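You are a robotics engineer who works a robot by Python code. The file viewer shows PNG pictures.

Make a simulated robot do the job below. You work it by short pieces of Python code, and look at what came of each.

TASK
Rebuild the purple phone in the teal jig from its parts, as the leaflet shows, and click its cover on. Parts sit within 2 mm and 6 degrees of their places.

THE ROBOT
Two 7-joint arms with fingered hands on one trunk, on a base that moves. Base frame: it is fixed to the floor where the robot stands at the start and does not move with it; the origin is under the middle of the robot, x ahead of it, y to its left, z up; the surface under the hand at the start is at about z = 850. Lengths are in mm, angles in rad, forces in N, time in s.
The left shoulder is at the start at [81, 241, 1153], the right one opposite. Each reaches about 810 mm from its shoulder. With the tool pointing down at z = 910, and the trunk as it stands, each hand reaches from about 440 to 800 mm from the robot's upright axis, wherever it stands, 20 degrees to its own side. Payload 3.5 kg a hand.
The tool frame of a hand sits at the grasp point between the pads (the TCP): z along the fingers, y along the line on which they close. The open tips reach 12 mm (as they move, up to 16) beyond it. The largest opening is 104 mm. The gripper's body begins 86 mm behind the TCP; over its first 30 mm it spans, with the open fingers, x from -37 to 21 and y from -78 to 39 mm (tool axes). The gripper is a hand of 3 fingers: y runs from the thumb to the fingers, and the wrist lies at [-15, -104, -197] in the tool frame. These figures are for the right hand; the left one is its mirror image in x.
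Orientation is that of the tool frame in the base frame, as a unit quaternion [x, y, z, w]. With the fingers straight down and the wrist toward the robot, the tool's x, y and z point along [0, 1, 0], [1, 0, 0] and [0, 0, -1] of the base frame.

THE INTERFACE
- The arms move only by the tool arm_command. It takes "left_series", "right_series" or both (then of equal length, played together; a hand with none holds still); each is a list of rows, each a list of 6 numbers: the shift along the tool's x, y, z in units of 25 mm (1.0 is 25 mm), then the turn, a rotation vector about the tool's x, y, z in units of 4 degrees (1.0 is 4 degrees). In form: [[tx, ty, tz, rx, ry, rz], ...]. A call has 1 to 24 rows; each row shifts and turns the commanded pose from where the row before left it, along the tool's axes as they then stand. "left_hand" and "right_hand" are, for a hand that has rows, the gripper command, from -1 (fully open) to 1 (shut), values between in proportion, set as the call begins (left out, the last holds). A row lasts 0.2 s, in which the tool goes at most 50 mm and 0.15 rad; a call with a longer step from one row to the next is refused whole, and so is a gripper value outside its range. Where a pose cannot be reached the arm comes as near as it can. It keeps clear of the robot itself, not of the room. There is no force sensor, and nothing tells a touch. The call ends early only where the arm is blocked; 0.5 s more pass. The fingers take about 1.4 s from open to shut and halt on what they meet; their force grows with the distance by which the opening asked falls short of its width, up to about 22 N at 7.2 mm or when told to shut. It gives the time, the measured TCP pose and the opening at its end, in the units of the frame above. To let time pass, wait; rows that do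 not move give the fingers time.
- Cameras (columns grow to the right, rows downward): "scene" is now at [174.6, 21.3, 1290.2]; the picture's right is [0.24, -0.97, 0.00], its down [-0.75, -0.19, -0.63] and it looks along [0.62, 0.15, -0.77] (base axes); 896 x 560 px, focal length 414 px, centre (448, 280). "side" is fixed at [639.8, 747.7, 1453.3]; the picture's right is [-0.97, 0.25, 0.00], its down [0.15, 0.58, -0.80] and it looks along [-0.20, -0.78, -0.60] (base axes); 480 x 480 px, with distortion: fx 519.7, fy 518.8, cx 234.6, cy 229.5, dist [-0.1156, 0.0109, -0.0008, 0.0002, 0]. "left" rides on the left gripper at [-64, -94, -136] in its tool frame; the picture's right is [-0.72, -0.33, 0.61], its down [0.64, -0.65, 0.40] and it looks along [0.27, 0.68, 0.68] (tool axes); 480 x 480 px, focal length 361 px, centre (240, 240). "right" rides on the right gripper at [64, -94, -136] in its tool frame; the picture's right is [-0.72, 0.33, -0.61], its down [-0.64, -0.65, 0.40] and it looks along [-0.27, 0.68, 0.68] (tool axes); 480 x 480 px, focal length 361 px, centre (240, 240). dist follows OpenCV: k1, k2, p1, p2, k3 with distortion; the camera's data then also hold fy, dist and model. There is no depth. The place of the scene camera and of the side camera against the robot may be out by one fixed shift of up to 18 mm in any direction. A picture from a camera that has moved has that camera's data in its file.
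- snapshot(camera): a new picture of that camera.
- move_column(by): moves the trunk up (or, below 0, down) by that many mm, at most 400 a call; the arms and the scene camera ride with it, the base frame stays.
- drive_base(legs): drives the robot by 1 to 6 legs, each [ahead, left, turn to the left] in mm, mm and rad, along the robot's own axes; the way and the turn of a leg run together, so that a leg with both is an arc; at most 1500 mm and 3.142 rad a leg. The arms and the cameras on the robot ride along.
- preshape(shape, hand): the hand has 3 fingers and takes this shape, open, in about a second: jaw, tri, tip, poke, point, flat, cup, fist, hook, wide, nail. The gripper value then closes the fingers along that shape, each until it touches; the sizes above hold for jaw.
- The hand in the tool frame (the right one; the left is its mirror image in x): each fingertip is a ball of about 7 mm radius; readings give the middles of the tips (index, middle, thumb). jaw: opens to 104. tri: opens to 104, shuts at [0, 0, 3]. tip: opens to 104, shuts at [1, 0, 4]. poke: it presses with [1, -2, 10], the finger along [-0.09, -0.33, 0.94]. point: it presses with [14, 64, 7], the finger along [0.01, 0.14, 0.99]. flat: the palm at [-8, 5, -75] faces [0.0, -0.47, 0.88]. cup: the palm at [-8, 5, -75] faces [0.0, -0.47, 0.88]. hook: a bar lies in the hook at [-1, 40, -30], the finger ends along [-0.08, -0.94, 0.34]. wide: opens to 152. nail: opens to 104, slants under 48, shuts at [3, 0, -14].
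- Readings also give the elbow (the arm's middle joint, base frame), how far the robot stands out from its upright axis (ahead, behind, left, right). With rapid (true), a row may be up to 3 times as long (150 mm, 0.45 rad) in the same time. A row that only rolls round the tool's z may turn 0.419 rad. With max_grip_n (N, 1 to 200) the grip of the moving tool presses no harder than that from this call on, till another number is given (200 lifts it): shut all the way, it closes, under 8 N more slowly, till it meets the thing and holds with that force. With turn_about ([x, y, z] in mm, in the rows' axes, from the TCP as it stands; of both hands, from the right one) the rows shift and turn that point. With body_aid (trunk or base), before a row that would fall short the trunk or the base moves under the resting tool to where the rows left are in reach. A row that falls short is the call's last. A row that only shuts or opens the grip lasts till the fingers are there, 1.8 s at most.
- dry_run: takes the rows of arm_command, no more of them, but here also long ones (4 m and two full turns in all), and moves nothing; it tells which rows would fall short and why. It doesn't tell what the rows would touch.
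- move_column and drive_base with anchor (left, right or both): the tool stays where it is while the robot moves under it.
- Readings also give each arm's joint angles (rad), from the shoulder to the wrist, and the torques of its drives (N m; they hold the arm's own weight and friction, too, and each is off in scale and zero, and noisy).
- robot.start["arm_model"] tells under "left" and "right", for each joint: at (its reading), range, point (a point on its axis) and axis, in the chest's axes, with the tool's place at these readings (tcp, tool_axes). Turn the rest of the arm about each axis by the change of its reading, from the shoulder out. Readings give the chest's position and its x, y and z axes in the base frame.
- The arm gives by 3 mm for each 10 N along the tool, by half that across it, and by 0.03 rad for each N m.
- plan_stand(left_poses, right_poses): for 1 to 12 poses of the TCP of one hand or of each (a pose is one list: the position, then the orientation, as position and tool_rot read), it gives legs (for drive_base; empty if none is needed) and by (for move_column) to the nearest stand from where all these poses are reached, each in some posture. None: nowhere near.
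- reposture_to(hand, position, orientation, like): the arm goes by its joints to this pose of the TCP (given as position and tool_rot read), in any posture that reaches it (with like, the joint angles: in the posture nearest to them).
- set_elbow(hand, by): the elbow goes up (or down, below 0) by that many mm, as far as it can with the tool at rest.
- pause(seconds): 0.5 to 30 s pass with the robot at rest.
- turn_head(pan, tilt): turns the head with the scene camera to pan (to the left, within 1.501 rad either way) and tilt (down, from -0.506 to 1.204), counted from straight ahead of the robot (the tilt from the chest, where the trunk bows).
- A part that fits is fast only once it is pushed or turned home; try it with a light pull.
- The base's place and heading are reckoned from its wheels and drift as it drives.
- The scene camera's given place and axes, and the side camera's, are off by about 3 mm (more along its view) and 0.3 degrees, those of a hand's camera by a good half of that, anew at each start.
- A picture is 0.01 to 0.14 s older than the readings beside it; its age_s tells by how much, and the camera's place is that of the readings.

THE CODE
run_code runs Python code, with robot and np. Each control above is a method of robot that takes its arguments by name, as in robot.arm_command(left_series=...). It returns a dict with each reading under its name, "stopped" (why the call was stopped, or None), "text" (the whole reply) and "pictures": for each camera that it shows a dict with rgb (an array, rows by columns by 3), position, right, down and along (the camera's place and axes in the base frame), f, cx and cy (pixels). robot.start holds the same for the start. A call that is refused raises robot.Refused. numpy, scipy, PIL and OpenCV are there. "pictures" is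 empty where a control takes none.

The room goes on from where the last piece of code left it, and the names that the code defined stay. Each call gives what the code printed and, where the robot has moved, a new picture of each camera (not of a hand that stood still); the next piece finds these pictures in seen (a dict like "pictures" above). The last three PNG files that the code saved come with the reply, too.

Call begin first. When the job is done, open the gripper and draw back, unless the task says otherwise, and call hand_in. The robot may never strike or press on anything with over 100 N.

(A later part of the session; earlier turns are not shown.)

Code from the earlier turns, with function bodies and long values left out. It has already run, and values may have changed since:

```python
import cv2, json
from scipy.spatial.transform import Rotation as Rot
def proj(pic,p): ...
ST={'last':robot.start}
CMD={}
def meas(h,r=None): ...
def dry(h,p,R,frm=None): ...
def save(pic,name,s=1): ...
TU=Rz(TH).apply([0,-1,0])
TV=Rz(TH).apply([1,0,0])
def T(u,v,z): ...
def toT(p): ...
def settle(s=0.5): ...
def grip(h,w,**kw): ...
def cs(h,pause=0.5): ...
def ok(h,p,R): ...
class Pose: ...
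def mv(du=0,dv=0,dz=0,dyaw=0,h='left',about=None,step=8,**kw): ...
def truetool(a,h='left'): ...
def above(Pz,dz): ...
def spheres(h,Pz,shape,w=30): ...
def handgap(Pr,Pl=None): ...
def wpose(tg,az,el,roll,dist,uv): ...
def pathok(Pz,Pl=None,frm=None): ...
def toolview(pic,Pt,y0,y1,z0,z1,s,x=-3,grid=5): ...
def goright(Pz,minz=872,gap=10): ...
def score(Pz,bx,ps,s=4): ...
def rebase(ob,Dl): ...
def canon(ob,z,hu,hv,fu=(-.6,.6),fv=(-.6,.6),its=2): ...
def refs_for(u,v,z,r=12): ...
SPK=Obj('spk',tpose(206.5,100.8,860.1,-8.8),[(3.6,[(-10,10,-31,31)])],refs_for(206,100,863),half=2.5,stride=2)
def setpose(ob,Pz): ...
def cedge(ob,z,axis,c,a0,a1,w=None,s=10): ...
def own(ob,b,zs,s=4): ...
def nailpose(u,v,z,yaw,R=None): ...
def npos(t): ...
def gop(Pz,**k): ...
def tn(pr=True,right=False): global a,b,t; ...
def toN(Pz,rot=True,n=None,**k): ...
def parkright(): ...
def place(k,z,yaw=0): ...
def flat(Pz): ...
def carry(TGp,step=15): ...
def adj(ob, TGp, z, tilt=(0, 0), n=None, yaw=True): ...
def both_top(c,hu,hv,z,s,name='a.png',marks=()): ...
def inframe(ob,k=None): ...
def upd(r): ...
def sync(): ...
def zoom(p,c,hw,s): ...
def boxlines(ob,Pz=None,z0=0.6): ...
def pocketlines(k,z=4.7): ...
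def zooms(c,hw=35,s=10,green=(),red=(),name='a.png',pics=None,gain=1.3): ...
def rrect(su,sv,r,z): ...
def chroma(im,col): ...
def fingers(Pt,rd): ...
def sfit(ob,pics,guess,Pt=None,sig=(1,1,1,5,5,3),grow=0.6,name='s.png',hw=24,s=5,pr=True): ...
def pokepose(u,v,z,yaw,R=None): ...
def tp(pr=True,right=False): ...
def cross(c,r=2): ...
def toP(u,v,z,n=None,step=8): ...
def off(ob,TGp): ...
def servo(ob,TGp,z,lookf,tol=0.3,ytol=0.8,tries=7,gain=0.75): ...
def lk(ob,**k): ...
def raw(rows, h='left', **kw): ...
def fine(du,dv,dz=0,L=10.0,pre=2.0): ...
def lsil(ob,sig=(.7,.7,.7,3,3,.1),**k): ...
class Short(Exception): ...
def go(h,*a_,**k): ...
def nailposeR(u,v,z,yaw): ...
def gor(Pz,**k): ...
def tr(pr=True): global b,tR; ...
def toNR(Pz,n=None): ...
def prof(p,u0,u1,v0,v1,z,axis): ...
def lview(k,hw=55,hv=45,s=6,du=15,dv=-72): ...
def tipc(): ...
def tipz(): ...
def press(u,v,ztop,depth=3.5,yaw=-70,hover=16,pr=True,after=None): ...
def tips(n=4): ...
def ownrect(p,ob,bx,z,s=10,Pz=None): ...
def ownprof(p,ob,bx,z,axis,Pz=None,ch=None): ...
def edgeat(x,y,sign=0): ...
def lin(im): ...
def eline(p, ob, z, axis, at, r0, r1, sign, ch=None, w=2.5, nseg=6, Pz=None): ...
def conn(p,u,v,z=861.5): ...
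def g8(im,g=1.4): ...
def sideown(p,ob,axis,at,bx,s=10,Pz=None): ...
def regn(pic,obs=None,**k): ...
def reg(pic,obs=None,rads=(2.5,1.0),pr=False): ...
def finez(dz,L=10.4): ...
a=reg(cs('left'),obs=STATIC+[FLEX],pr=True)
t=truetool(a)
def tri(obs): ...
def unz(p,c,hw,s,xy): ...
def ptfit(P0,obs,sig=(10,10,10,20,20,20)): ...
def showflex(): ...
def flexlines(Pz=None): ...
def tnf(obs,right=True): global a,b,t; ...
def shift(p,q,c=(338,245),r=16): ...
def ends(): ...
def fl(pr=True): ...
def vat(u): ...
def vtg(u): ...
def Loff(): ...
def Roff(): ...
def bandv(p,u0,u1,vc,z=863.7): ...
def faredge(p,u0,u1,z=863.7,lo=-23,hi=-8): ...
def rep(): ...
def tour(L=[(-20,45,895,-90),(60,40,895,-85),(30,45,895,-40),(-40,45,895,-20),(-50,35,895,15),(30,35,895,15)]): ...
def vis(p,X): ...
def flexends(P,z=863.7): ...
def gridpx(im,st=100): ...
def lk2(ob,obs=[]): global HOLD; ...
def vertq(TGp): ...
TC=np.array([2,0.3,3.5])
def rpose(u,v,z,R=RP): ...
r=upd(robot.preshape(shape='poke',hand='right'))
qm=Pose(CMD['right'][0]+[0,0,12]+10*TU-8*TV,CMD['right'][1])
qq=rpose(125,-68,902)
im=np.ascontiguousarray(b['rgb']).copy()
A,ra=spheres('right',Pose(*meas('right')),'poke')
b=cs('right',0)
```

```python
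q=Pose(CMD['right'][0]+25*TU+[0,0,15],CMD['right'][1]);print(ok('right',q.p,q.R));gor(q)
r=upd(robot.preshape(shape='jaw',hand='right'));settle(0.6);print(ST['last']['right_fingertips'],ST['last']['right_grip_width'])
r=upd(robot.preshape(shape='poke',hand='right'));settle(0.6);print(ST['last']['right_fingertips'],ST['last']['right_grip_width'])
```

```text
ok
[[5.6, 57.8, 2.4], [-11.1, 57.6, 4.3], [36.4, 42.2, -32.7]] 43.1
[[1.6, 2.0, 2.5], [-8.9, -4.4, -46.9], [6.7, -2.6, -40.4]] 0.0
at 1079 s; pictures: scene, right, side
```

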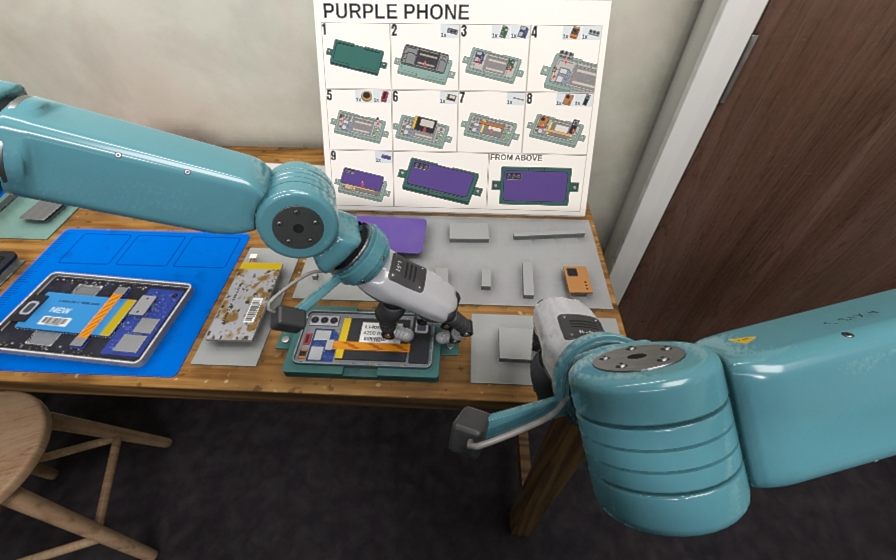

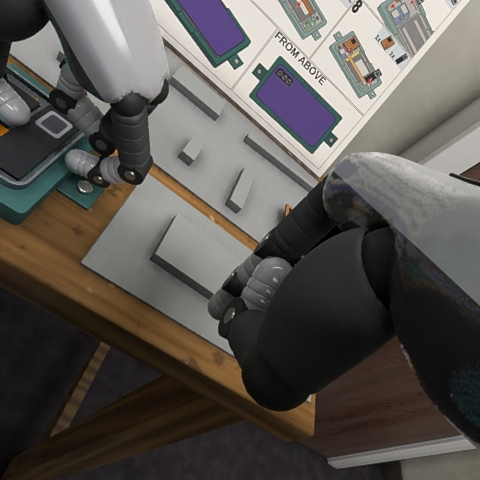

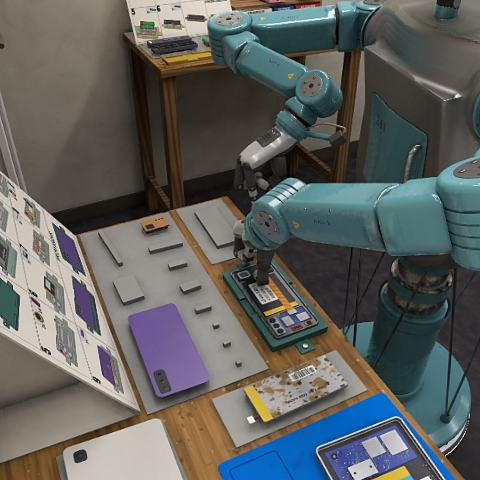

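```python
qq=rpose(125,-66,902);print(ok('right',qq.p,qq.R),np.round(pathok(qq)))
assert ok('right',qq.p,qq.R)=='ok' and pathok(qq)[2]>20
gor(qq)
q2=rpose(66,-52,886);print(ok('right',q2.p,q2.R),np.round(pathok(q2)))
if ok('right',q2.p,q2.R)=='ok': gor(q2)
lk2(SPK)
tR=truetool(b,'right');print('R ball',toT(tR(TC)),'cmd',toT(Pose(*CMD['right'])(TC)),'inl',b['inl'],ST['last']['right_fingertips'])
save(np.hstack([a['rgb'],b['rgb']]),'b.png',2)
```

```text
ok [291. 895.  31.]
ok [271. 879.  22.]
nail [ 70.85  -4.15 863.63 -91.25   3.75   0.1 ] cmd [ 67.38  -1.25 865.91] w 24.0 inl 185
spk u 64.96 v -5.15 z 861.90 yaw -0.60 rotV -0.12 rotU 0.11 | n [62, 105] inl 153 med 0.07 sd [0.08 0.09 0.06 0.12 0.28 0.22]
hold [-3.84 -5.07 -4.36]
R ball [ 62.57 -51.53 884.99] cmd [ 66. -52. 886.] inl 272 [[1.6, 2.0, 2.5], [-8.9, -4.4, -46.9], [6.7, -2.6, -40.4]]
at 1084 s; pictures: scene, right, side, b.png
```

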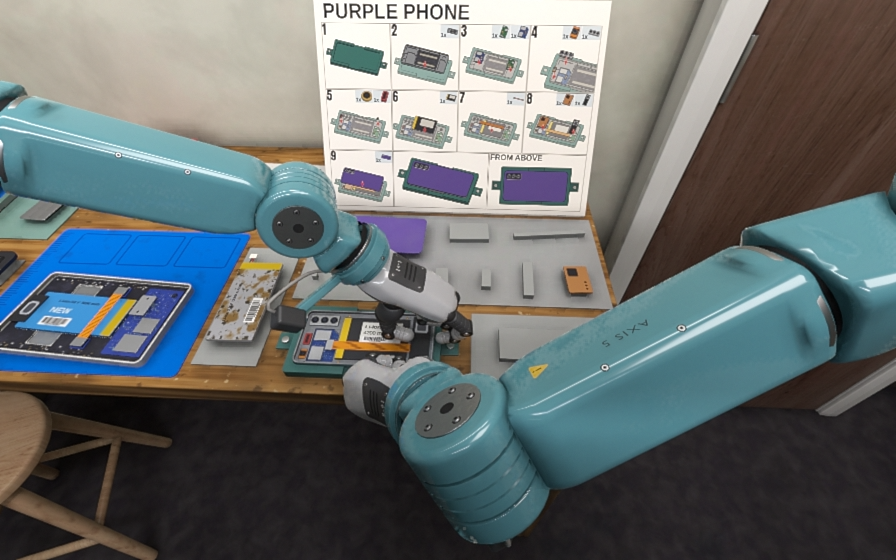

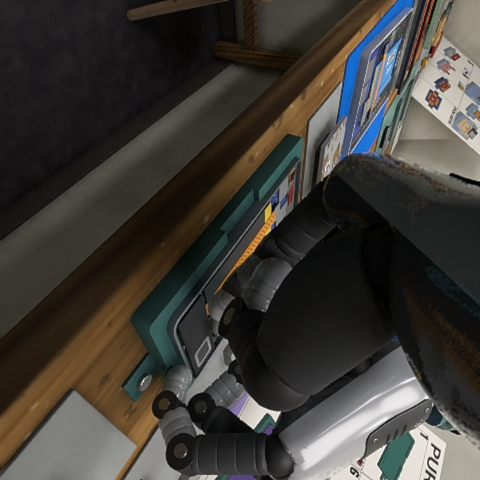

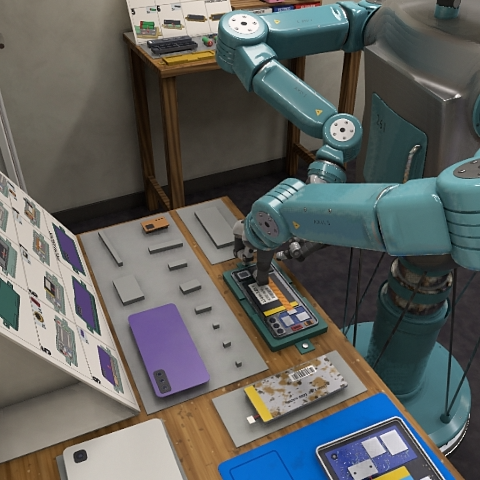

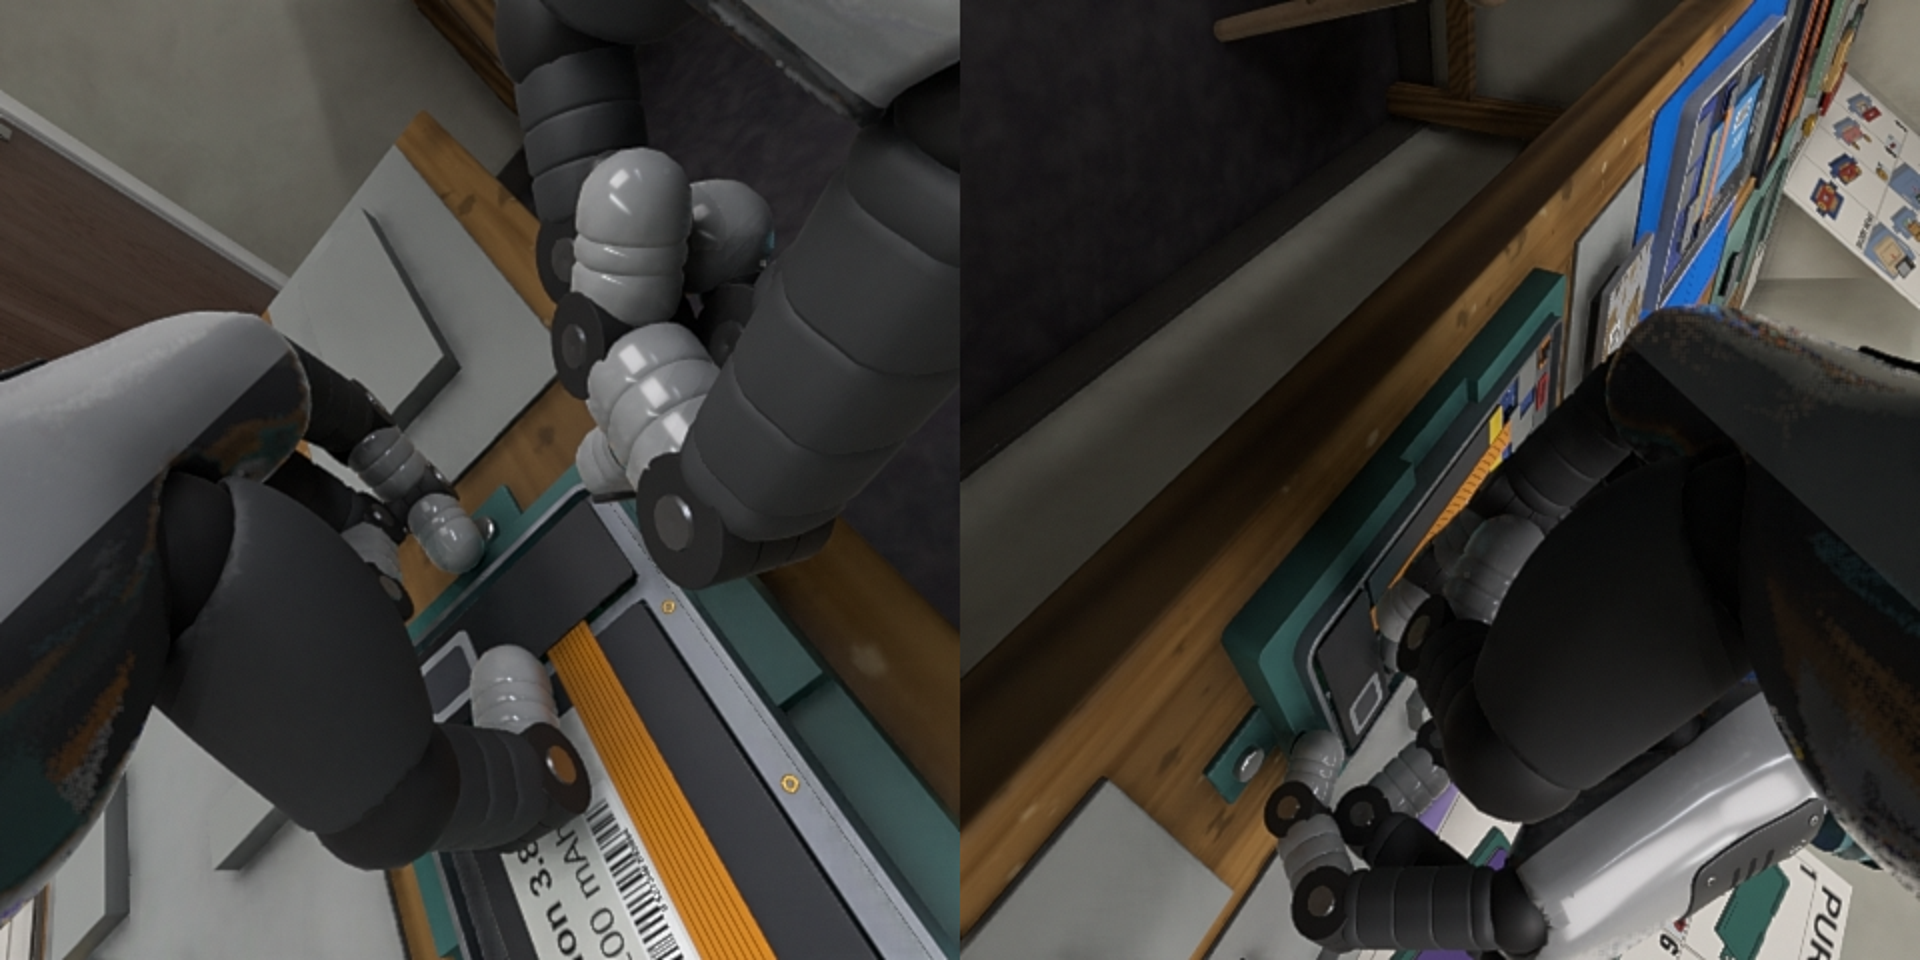

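```python
def trb(pr=True):
    global b,tR
    b=reg(cs('right'));tR=truetool(b,'right')
    if pr:print('R ball',toT(tR(TC)),'cmd',toT(Pose(*CMD['right'])(TC)),'inl',b['inl'],ST['last']['right_fingertips'][0])
def toB(u,v,z,n=None,step=8):
    d=T(u,v,z)-tR(TC);return go('right',CMD['right'][0]+d,quiet=True,step=step,n=n)
toB(66,-38,880);trb()
print('gap',handgap(tR,t))
toB(66,-27,876.5);trb()
print('gap',handgap(tR,t))
a=reg(cs('left',0));t=truetool(a);print(npos(t),a['inl'])
save(np.hstack([a['rgb'],b['rgb']]),'b.png',2)
```

```text
R ball [ 66.88 -37.65 880.07] cmd [ 69.43 -38.47 881.01] inl 275 [1.6, 2.0, 2.5]
gap 9.854887597479092
R ball [ 66.8  -27.43 876.44] cmd [ 68.55 -27.82 877.44] inl 267 [1.6, 2.0, 2.5]
gap 3.993528693462416
[ 70.95  -3.28 864.28 -91.5    3.78  -0.04] 52
at 1086 s; pictures: scene, right, side, b.png
```

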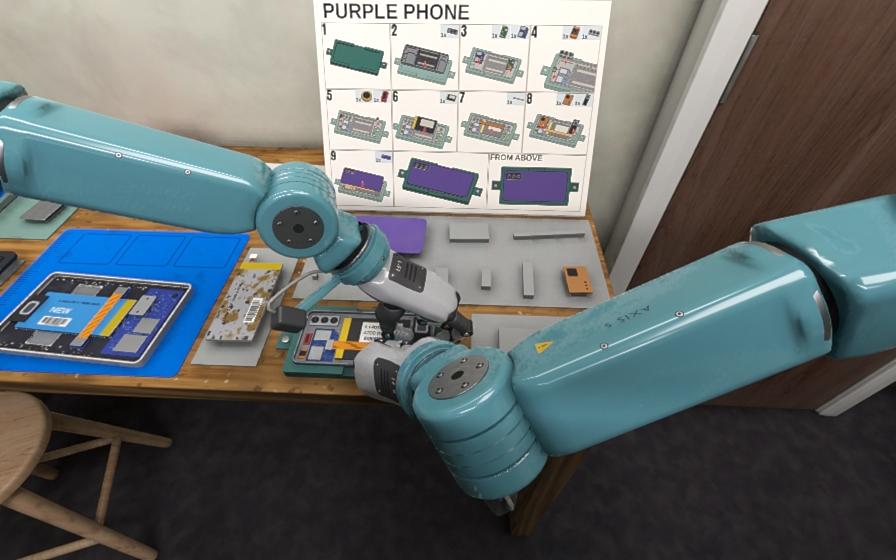

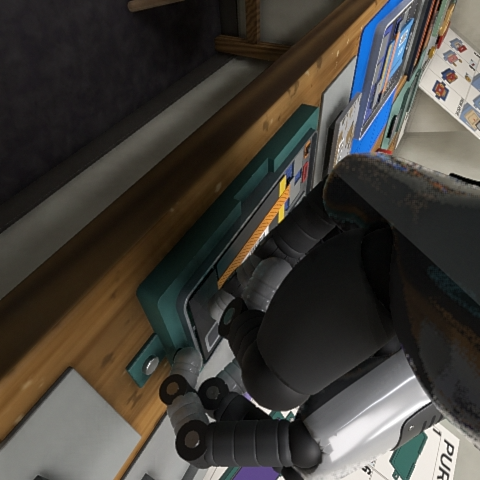

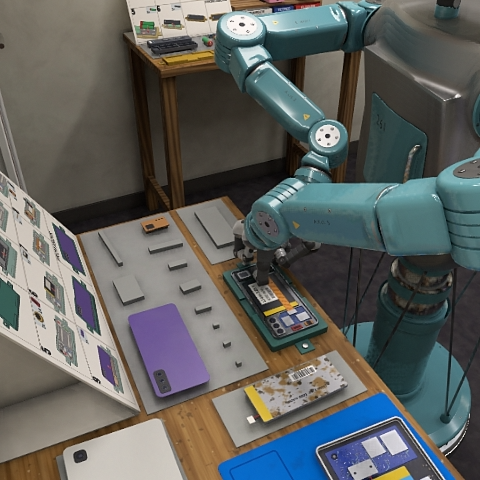

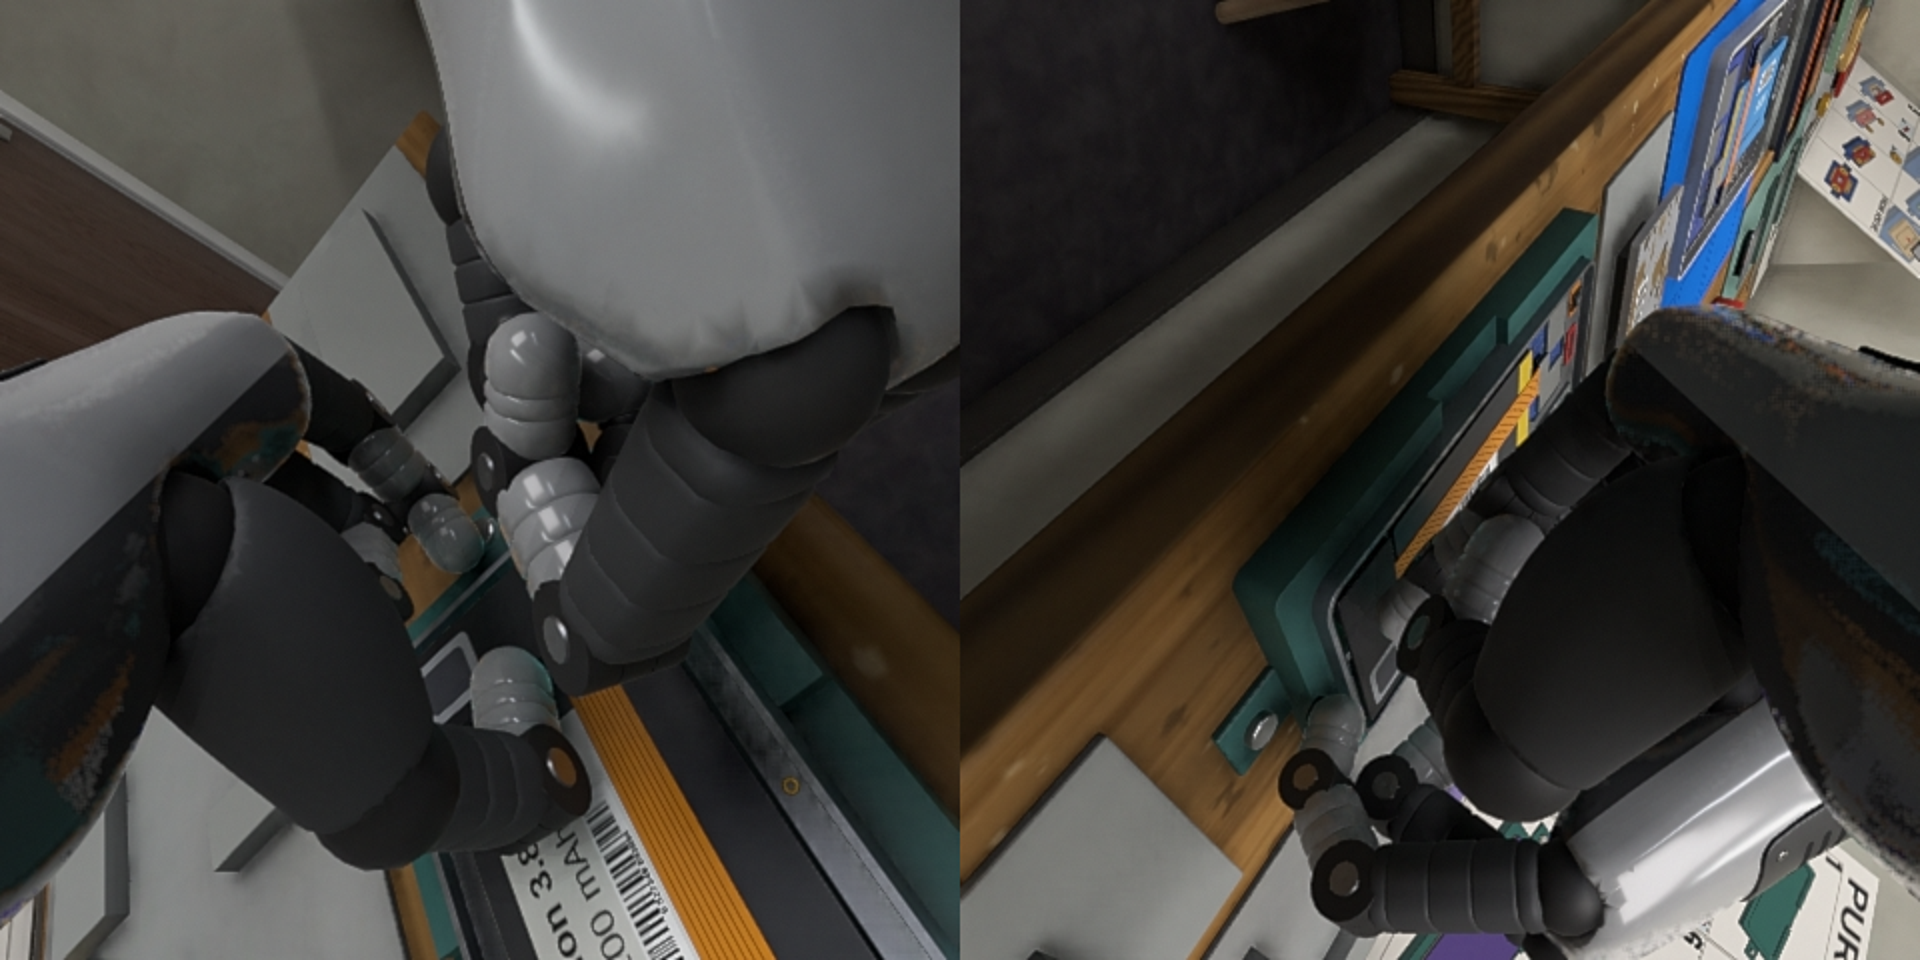

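```python
toB(65.5,-24.5,873.2,n=2);trb()
tq0=np.array(ST['last']['right_joint torques'])
for k in range(2):
    mv(dz=-2.1,h='right',n=1);trb()
    print(np.round(np.array(ST['last']['right_joint torques'])-tq0,1))
a=reg(cs('left',0));t=truetool(a);print(npos(t),a['inl'])
save(np.hstack([a['rgb'],b['rgb']]),'b.png',2)
```

```text
R ball [ 65.2  -24.22 873.94] cmd [ 67.26 -24.89 874.2 ] inl 260 [1.6, 2.0, 2.5]
R ball [ 66.52 -23.84 872.74] cmd [ 67.26 -24.89 872.1 ] inl 170 [2.4, 0.7, 2.8]
[-1.  -0.8 -1.2  0.2  0.5  0.1  0.1]
R ball [ 64.58 -23.78 872.58] cmd [ 67.26 -24.89 870.  ] inl 266 [2.3, 0.1, 2.7]
[-3.1 -0.3 -3.1  0.5  1.4  0.3  0.2]
[ 70.75  -3.3  864.09 -91.52   3.85  -0.06] 68
at 1090 s; pictures: scene, right, side, b.png
```

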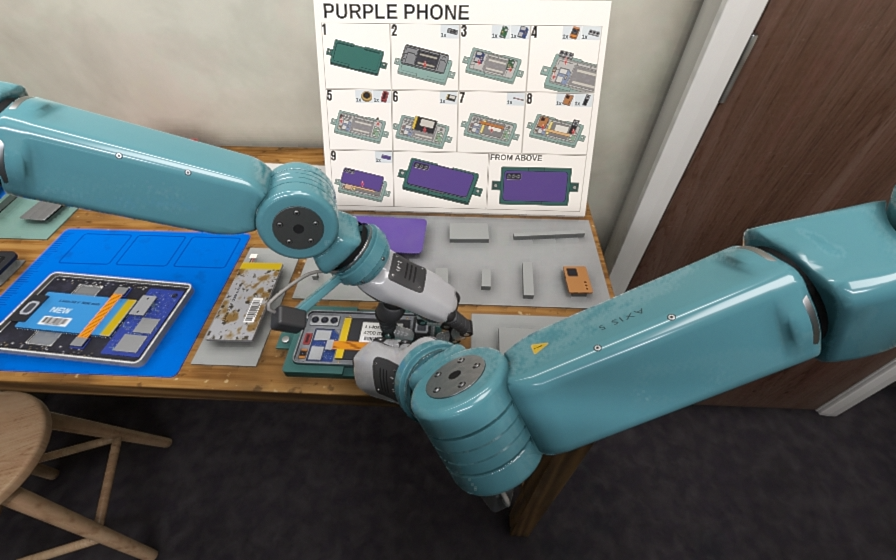

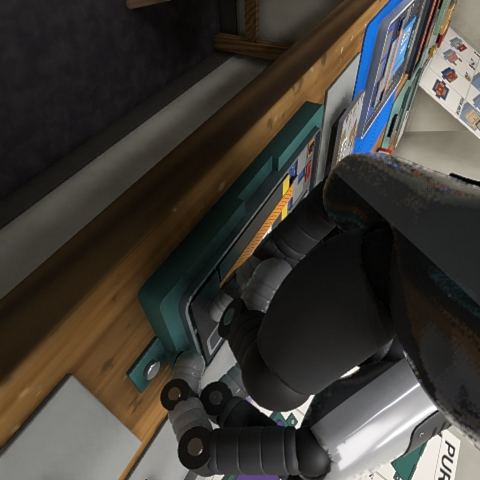

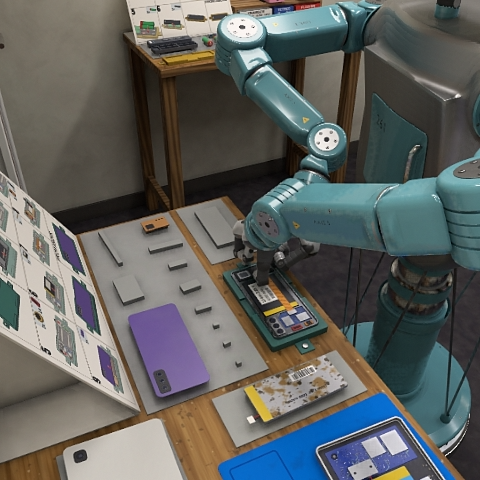

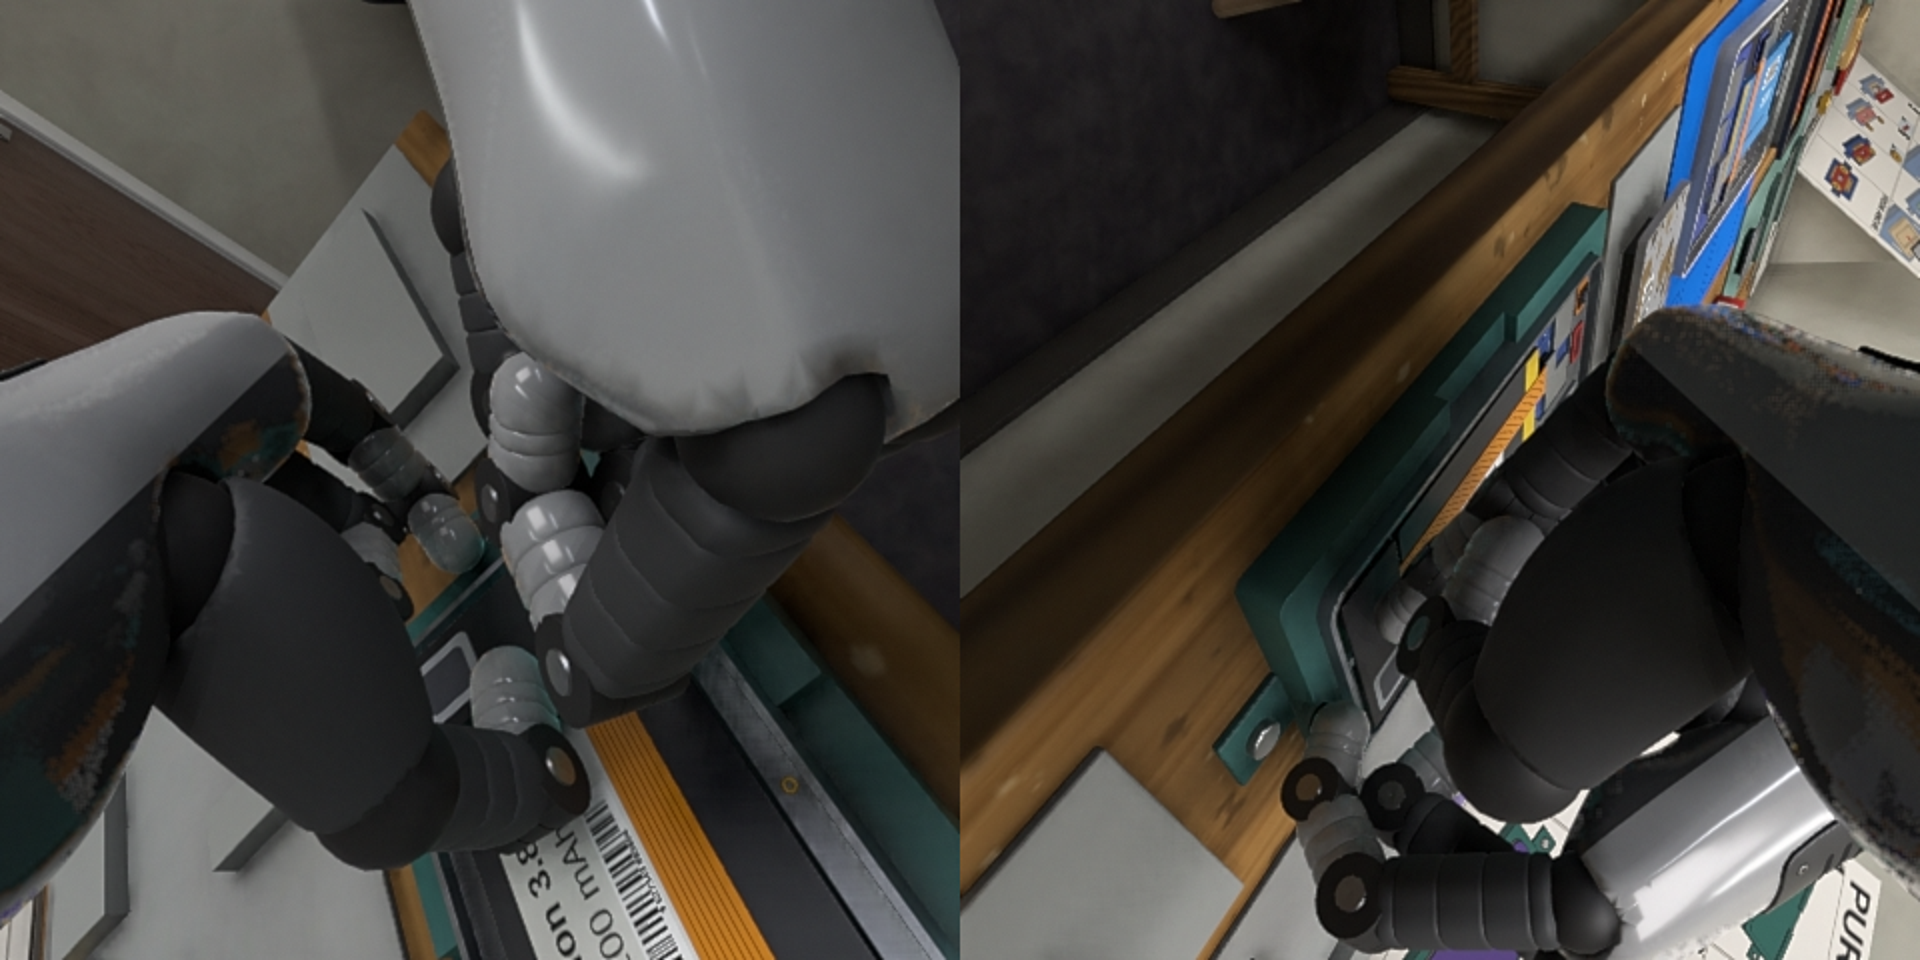

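```python
mv(dz=-2.1,h='right',n=1);trb()
print(np.round(np.array(ST['last']['right_joint torques'])-tq0,1))
a0=cs('left',0)
grip('left',31,max_grip_n=20);settle(0.5)
print(ST['last']['left_grip_width'],ST['last']['left_fingertips'])
a=cs('left',0);trb()
save(np.hstack([a0['rgb'][250:420,170:340],a['rgb'][250:420,170:340]]),'a.png',5)
save(np.hstack([a['rgb'],b['rgb']]),'b.png',2)
```

```text
R ball [ 64.34 -23.42 872.18] cmd [ 67.26 -24.89 867.9 ] inl 233 [1.9, -1.2, 2.9]
[-4.2 -0.5 -4.1  0.1  1.8  0.5  0.3]
33.3 [[-1.8, 23.1, -13.4], [7.4, -4.3, -47.6], [-1.2, -25.3, -14.8]]
R ball [ 64.59 -24.01 872.64] cmd [ 67.26 -24.89 867.9 ] inl 235 [2.9, 0.8, 3.4]
at 1093 s; pictures: scene, left, side, a.png, b.png
```

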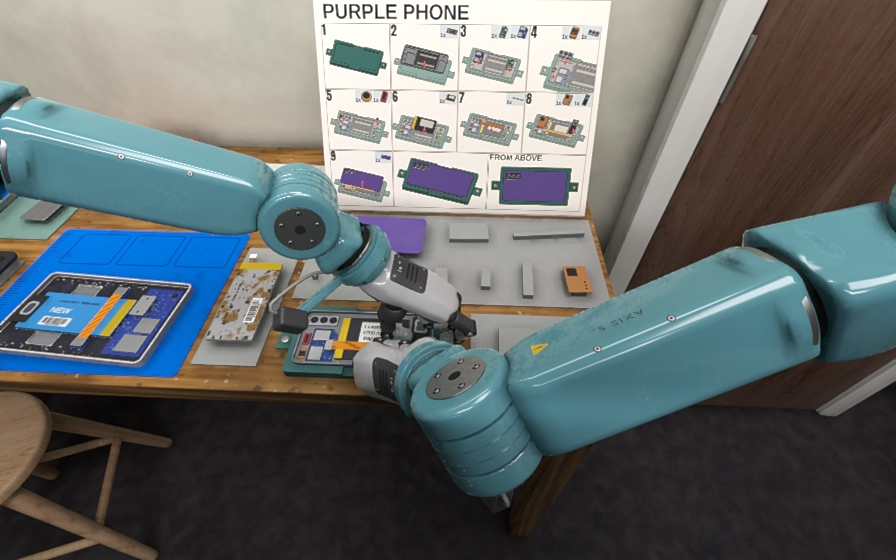

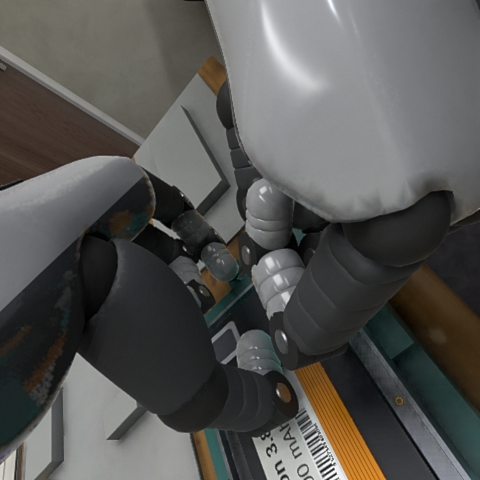

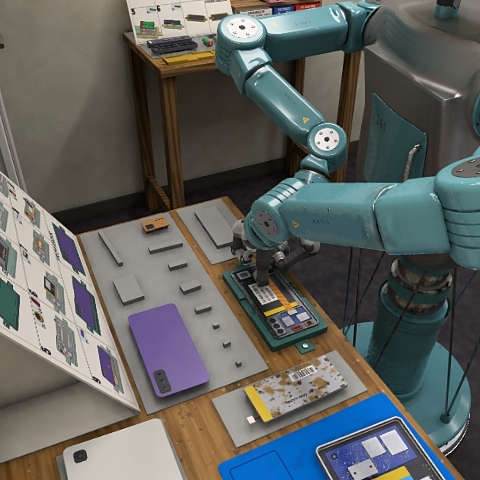

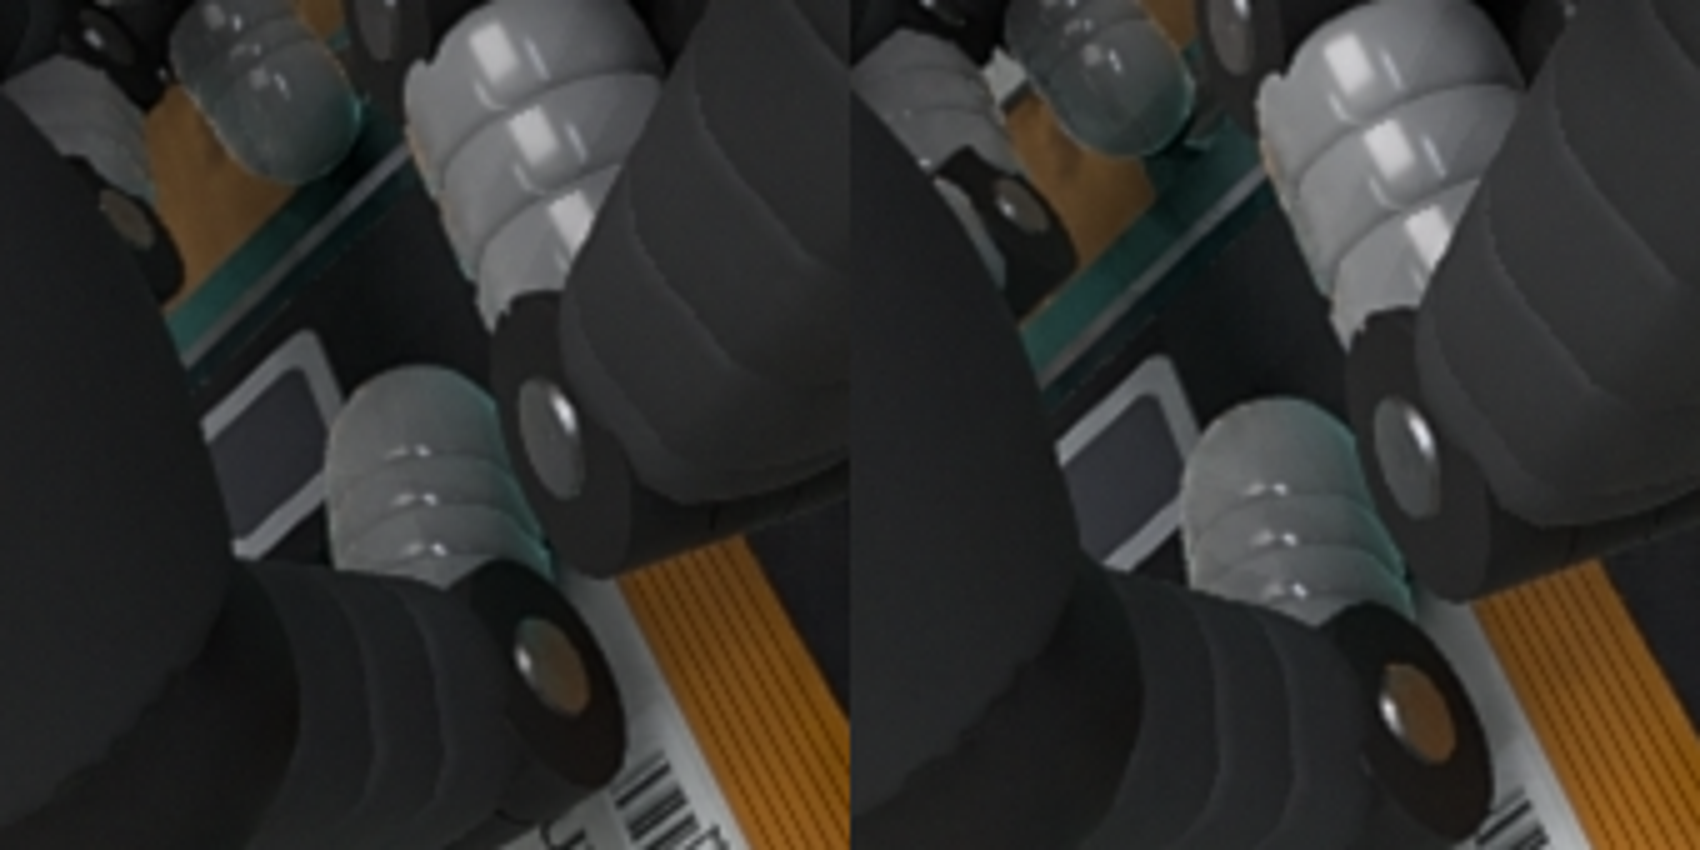

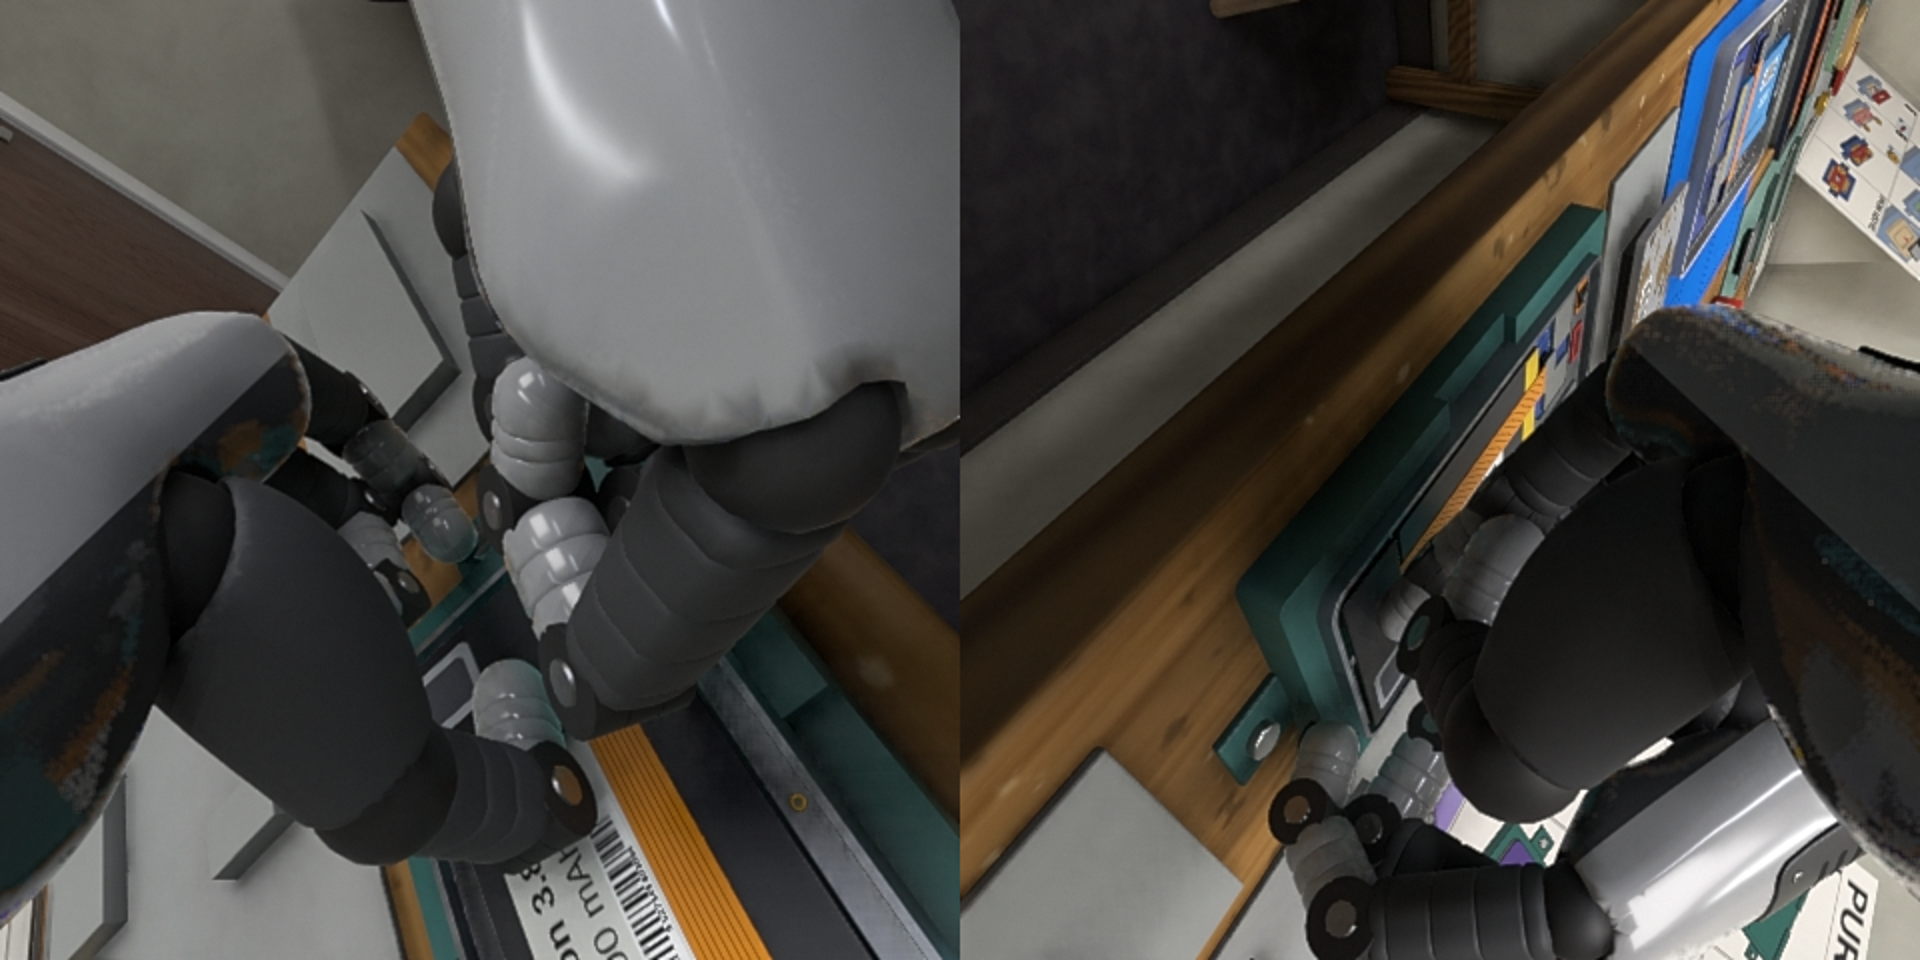

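```python
for nm,p in (('before',a0),('after',a)):
    q=reg(p);tt=truetool(q);rd=p['rd']
    print(nm,npos(tt),q['inl'],'reading',toT(np.array(rd['left_position'])),rd['left_fingertips'],rd['left_grip_width'],np.round(rd['left_joint torques'],1))
    print('   thumb ball',toT(tt(np.array(rd['left_fingertips'][2]))),'index',toT(tt(np.array(rd['left_fingertips'][0]))))
print('cmd',toT(CMD['left'][0]))
zooms(T(56,-3,866),hw=25,s=14,pics=(reg(a),b),gain=2)
```

```text
before [ 70.84  -3.32 864.11 -91.53   3.86  -0.07] 77 reading [ 71.17  -2.79 856.7 ] [[-1.3, 19.8, -13.0], [8.1, -3.0, -57.6], [-1.8, -21.9, -15.2]] 23.9 [12.5 -2.4  7.3  2.1  0.3  1.2  0.3]
   thumb ball [ 48.17  -2.53 873.37] index [ 89.87  -3.   871.16]
after [ 73.24  -4.56 862.5  -91.27   3.89   0.26] 69 reading [ 72.37  -2.3  857.5 ] [[-1.8, 23.1, -13.4], [7.4, -4.3, -47.6], [-1.2, -25.3, -14.8]] 33.3 [12.9 -1.   6.4  1.1  0.2  0.2  0.2]
   thumb ball [ 47.12  -3.17 871.26] index [ 95.5   -4.76 870.04]
cmd [ 66.69   1.76 860.09]
at 1093 s; pictures: a.png
```

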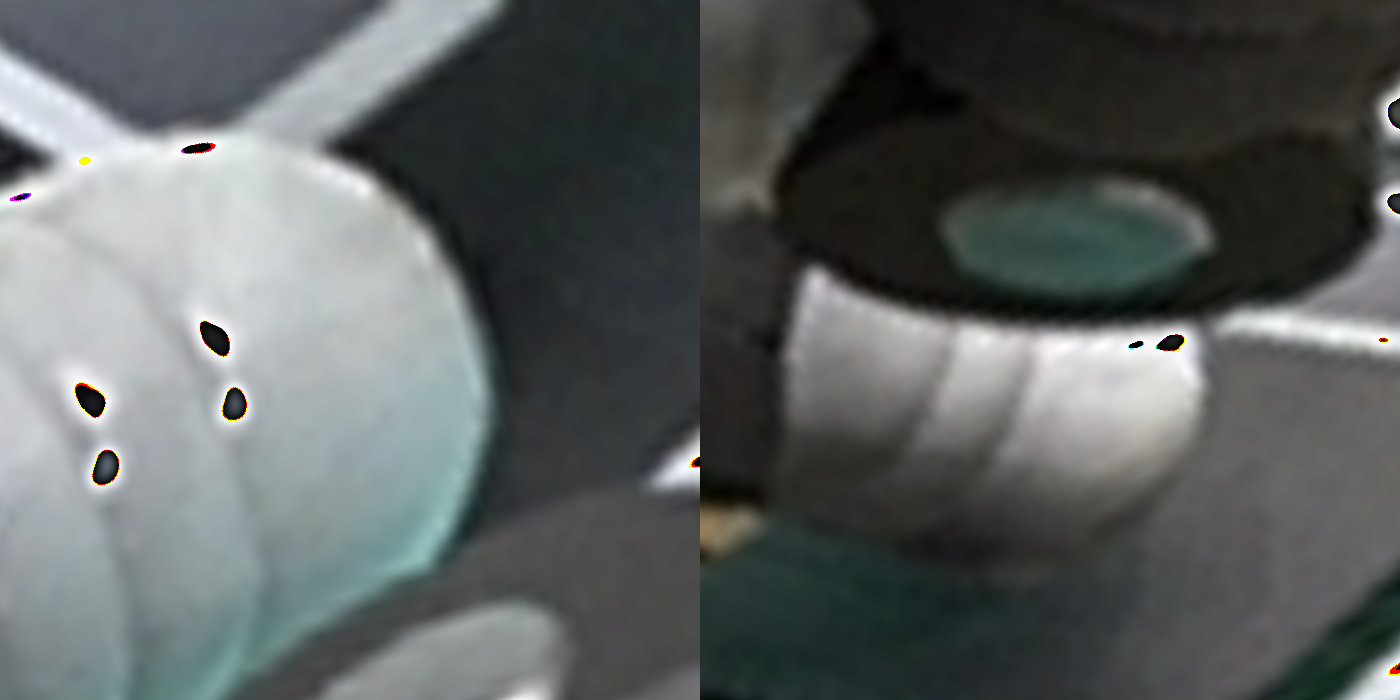

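```python
am=robot.start['arm_model']['left'];print({k:(v if k!='joints' else v[0]) for k,v in am.items()} if isinstance(am,dict) else am)
print([k for k in ST['last'] if k!='pictures'])
print({k:ST['last'][k] for k in ST['last'] if 'chest' in k})
```

```text
{'at': [1.14197, 1.01823, -0.17698, 2.16892, 1.21667, -2.00661, 0.65973], 'range': [[-1.15192, 2.96706], [-0.40143, 2.56563], [-2.56563, 2.56563], [0.03491, 2.51327], [-2.86234, 2.86234], [-2.00713, 2.00713], [-3.00197, 3.00197]], 'point': [[20.0, 173.5, 0.0], [20.0, 240.5, 0.0], [63.2, 317.5, -19.7], [179.6, 494.6, -41.9], [216.0, 463.8, 38.7], [250.5, 358.6, 192.3], [290.6, 358.6, 154.6]], 'axis': [[0.0, -1.0, 0.0], [0.4157, 0.0, 0.9095], [-0.4773, -0.8512, 0.2182], [0.6888, -0.5166, -0.5085], [-0.1821, 0.5557, -0.8112], [-0.4193, -0.7901, -0.4471], [-0.7294, 0.0, 0.6841]], 'slides': [False, False, False, False, False, False, False], 'tcp': [387.1, 343.5, 15.8], 'tool_axes': [[0.0, 1.0, 0.0], [0.9853, -0.0001, 0.1709], [0.1709, 0.0, -0.9853]]}
['stopped', 'text', 'clock', 'left_position', 'left_tool_rot', 'left_grip_width', 'left_shape', 'left_fingertips', 'left_joint angles', 'left_joint torques', 'left_elbow', 'right_position', 'right_tool_rot', 'right_grip_width', 'right_shape', 'right_fingertips', 'right_joint angles', 'right_joint torques', 'right_elbow', 'trunk travel left (down, up)', 'robot x, y, heading', 'stands out', 'chest position', 'chest axes', 'head pan, tilt']
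{'chest position': [59.1, -0.9, 1162.4], 'chest axes': [[0.9862, 0.0001, -0.1656], [0.0, 1.0, 0.0004], [0.1656, -0.0004, 0.9862]]}
at 1093 s; pictures: none, as the robot has not moved
```

```python
def jac(rd,h,pt):
    am=robot.start['arm_model'][h];dq=np.array(rd[h+'_joint angles'])-am['at']
    C=np.array(rd['chest axes']).T;c0=np.array(rd['chest position'])
    Rc=Rot.identity();pc=np.zeros(3);P=[];A=[]
    for i in range(7):
        p=Rc.apply(am['point'][i])+pc;ax=Rc.apply(am['axis'][i]);P.append(p);A.append(ax)
        Ri=Rot.from_rotvec(ax*dq[i]);pc=Ri.apply(pc-p)+p;Rc=Ri*Rc
    tcp=C@(Rc.apply(am['tcp'])+pc)+c0
    P=np.array(P)@C.T+c0;A=np.array(A)@C.T
    return np.cross(A,pt-P)/1000,tcp
def force(rd0,rd1,h,ptool):
    pt=np.array(rd1[h+'_position'])+Rot.from_quat(rd1[h+'_tool_rot']).apply(ptool)
    J,tcp=jac(rd1,h,pt);d=np.array(rd1[h+'_joint torques'])-rd0[h+'_joint torques']
    W=np.array([1,1,1,1,2.5,2.5,2.5]);F=np.linalg.lstsq(J*W[:,None],d*W,rcond=None)[0]
    return np.round([F@TU,F@TV,F[2]],1),np.round(d-J@F,1)   # force that the hand puts on the room
print(jac(a['rd'],'left',np.zeros(3))[1],a['rd']['left_position'])
print(force(a0['rd'],a['rd'],'left',[-2,-18,-8.]))
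print(force({'right_joint torques':tq0},ST['last'],'right',TC))
```

```text
[448.54 111.74 858.54] [448.8, 113.4, 857.5]
(array([-5.8,  0.1,  1.9]), array([ 0. , -0.3,  0.1, -0.2,  0.1, -0.1, -0. ]))
(array([  0. ,  -0. , -12.3]), array([ 0.1, -0.3, -0.2, -0. , -0. , -0.1, -0. ]))
at 1093 s; pictures: none, as the robot has not moved
```

```python
rdL0=a0['rd'];b0=b
for k in range(3):
    raw([[0,-1.04,0,0,0,0]]);settle(0.8)
    L_=ST['last']
    print(k,'pos',toT(np.array(L_['left_position'])),L_['left_fingertips'][2],L_['left_grip_width'],'F',force(rdL0,L_,'left',[-2,-18,-8.])[0],'FR',force({'right_joint torques':tq0},L_,'right',TC)[0])
a1=cs('left',0);b1=cs('right',0)
save(np.hstack([a['rgb'][250:420,170:340],a1['rgb'][250:420,170:340]]),'a.png',5)
save(np.hstack([b0['rgb'][260:400,150:290],b1['rgb'][260:400,150:290]]),'b.png',6)
```

```text
0 pos [ 73.6   -2.83 858.5 ] [-1.9, -26.0, -14.9] 36.9 F [-10.2  -1.5   2.8] FR [  0.6   0.3 -12.4]
1 pos [ 73.65  -1.42 858.1 ] [-3.0, -25.9, -15.0] 37.0 F [-15.7  -3.7   3.8] FR [  2.4   0.  -10.1]
2 pos [ 73.3   -1.15 858.2 ] [-3.0, -25.9, -15.0] 37.0 F [-16.3  -3.2   3. ] FR [-0.2  0.1 -2.9]
at 1097 s; pictures: scene, right, left, side, a.png, b.png
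```

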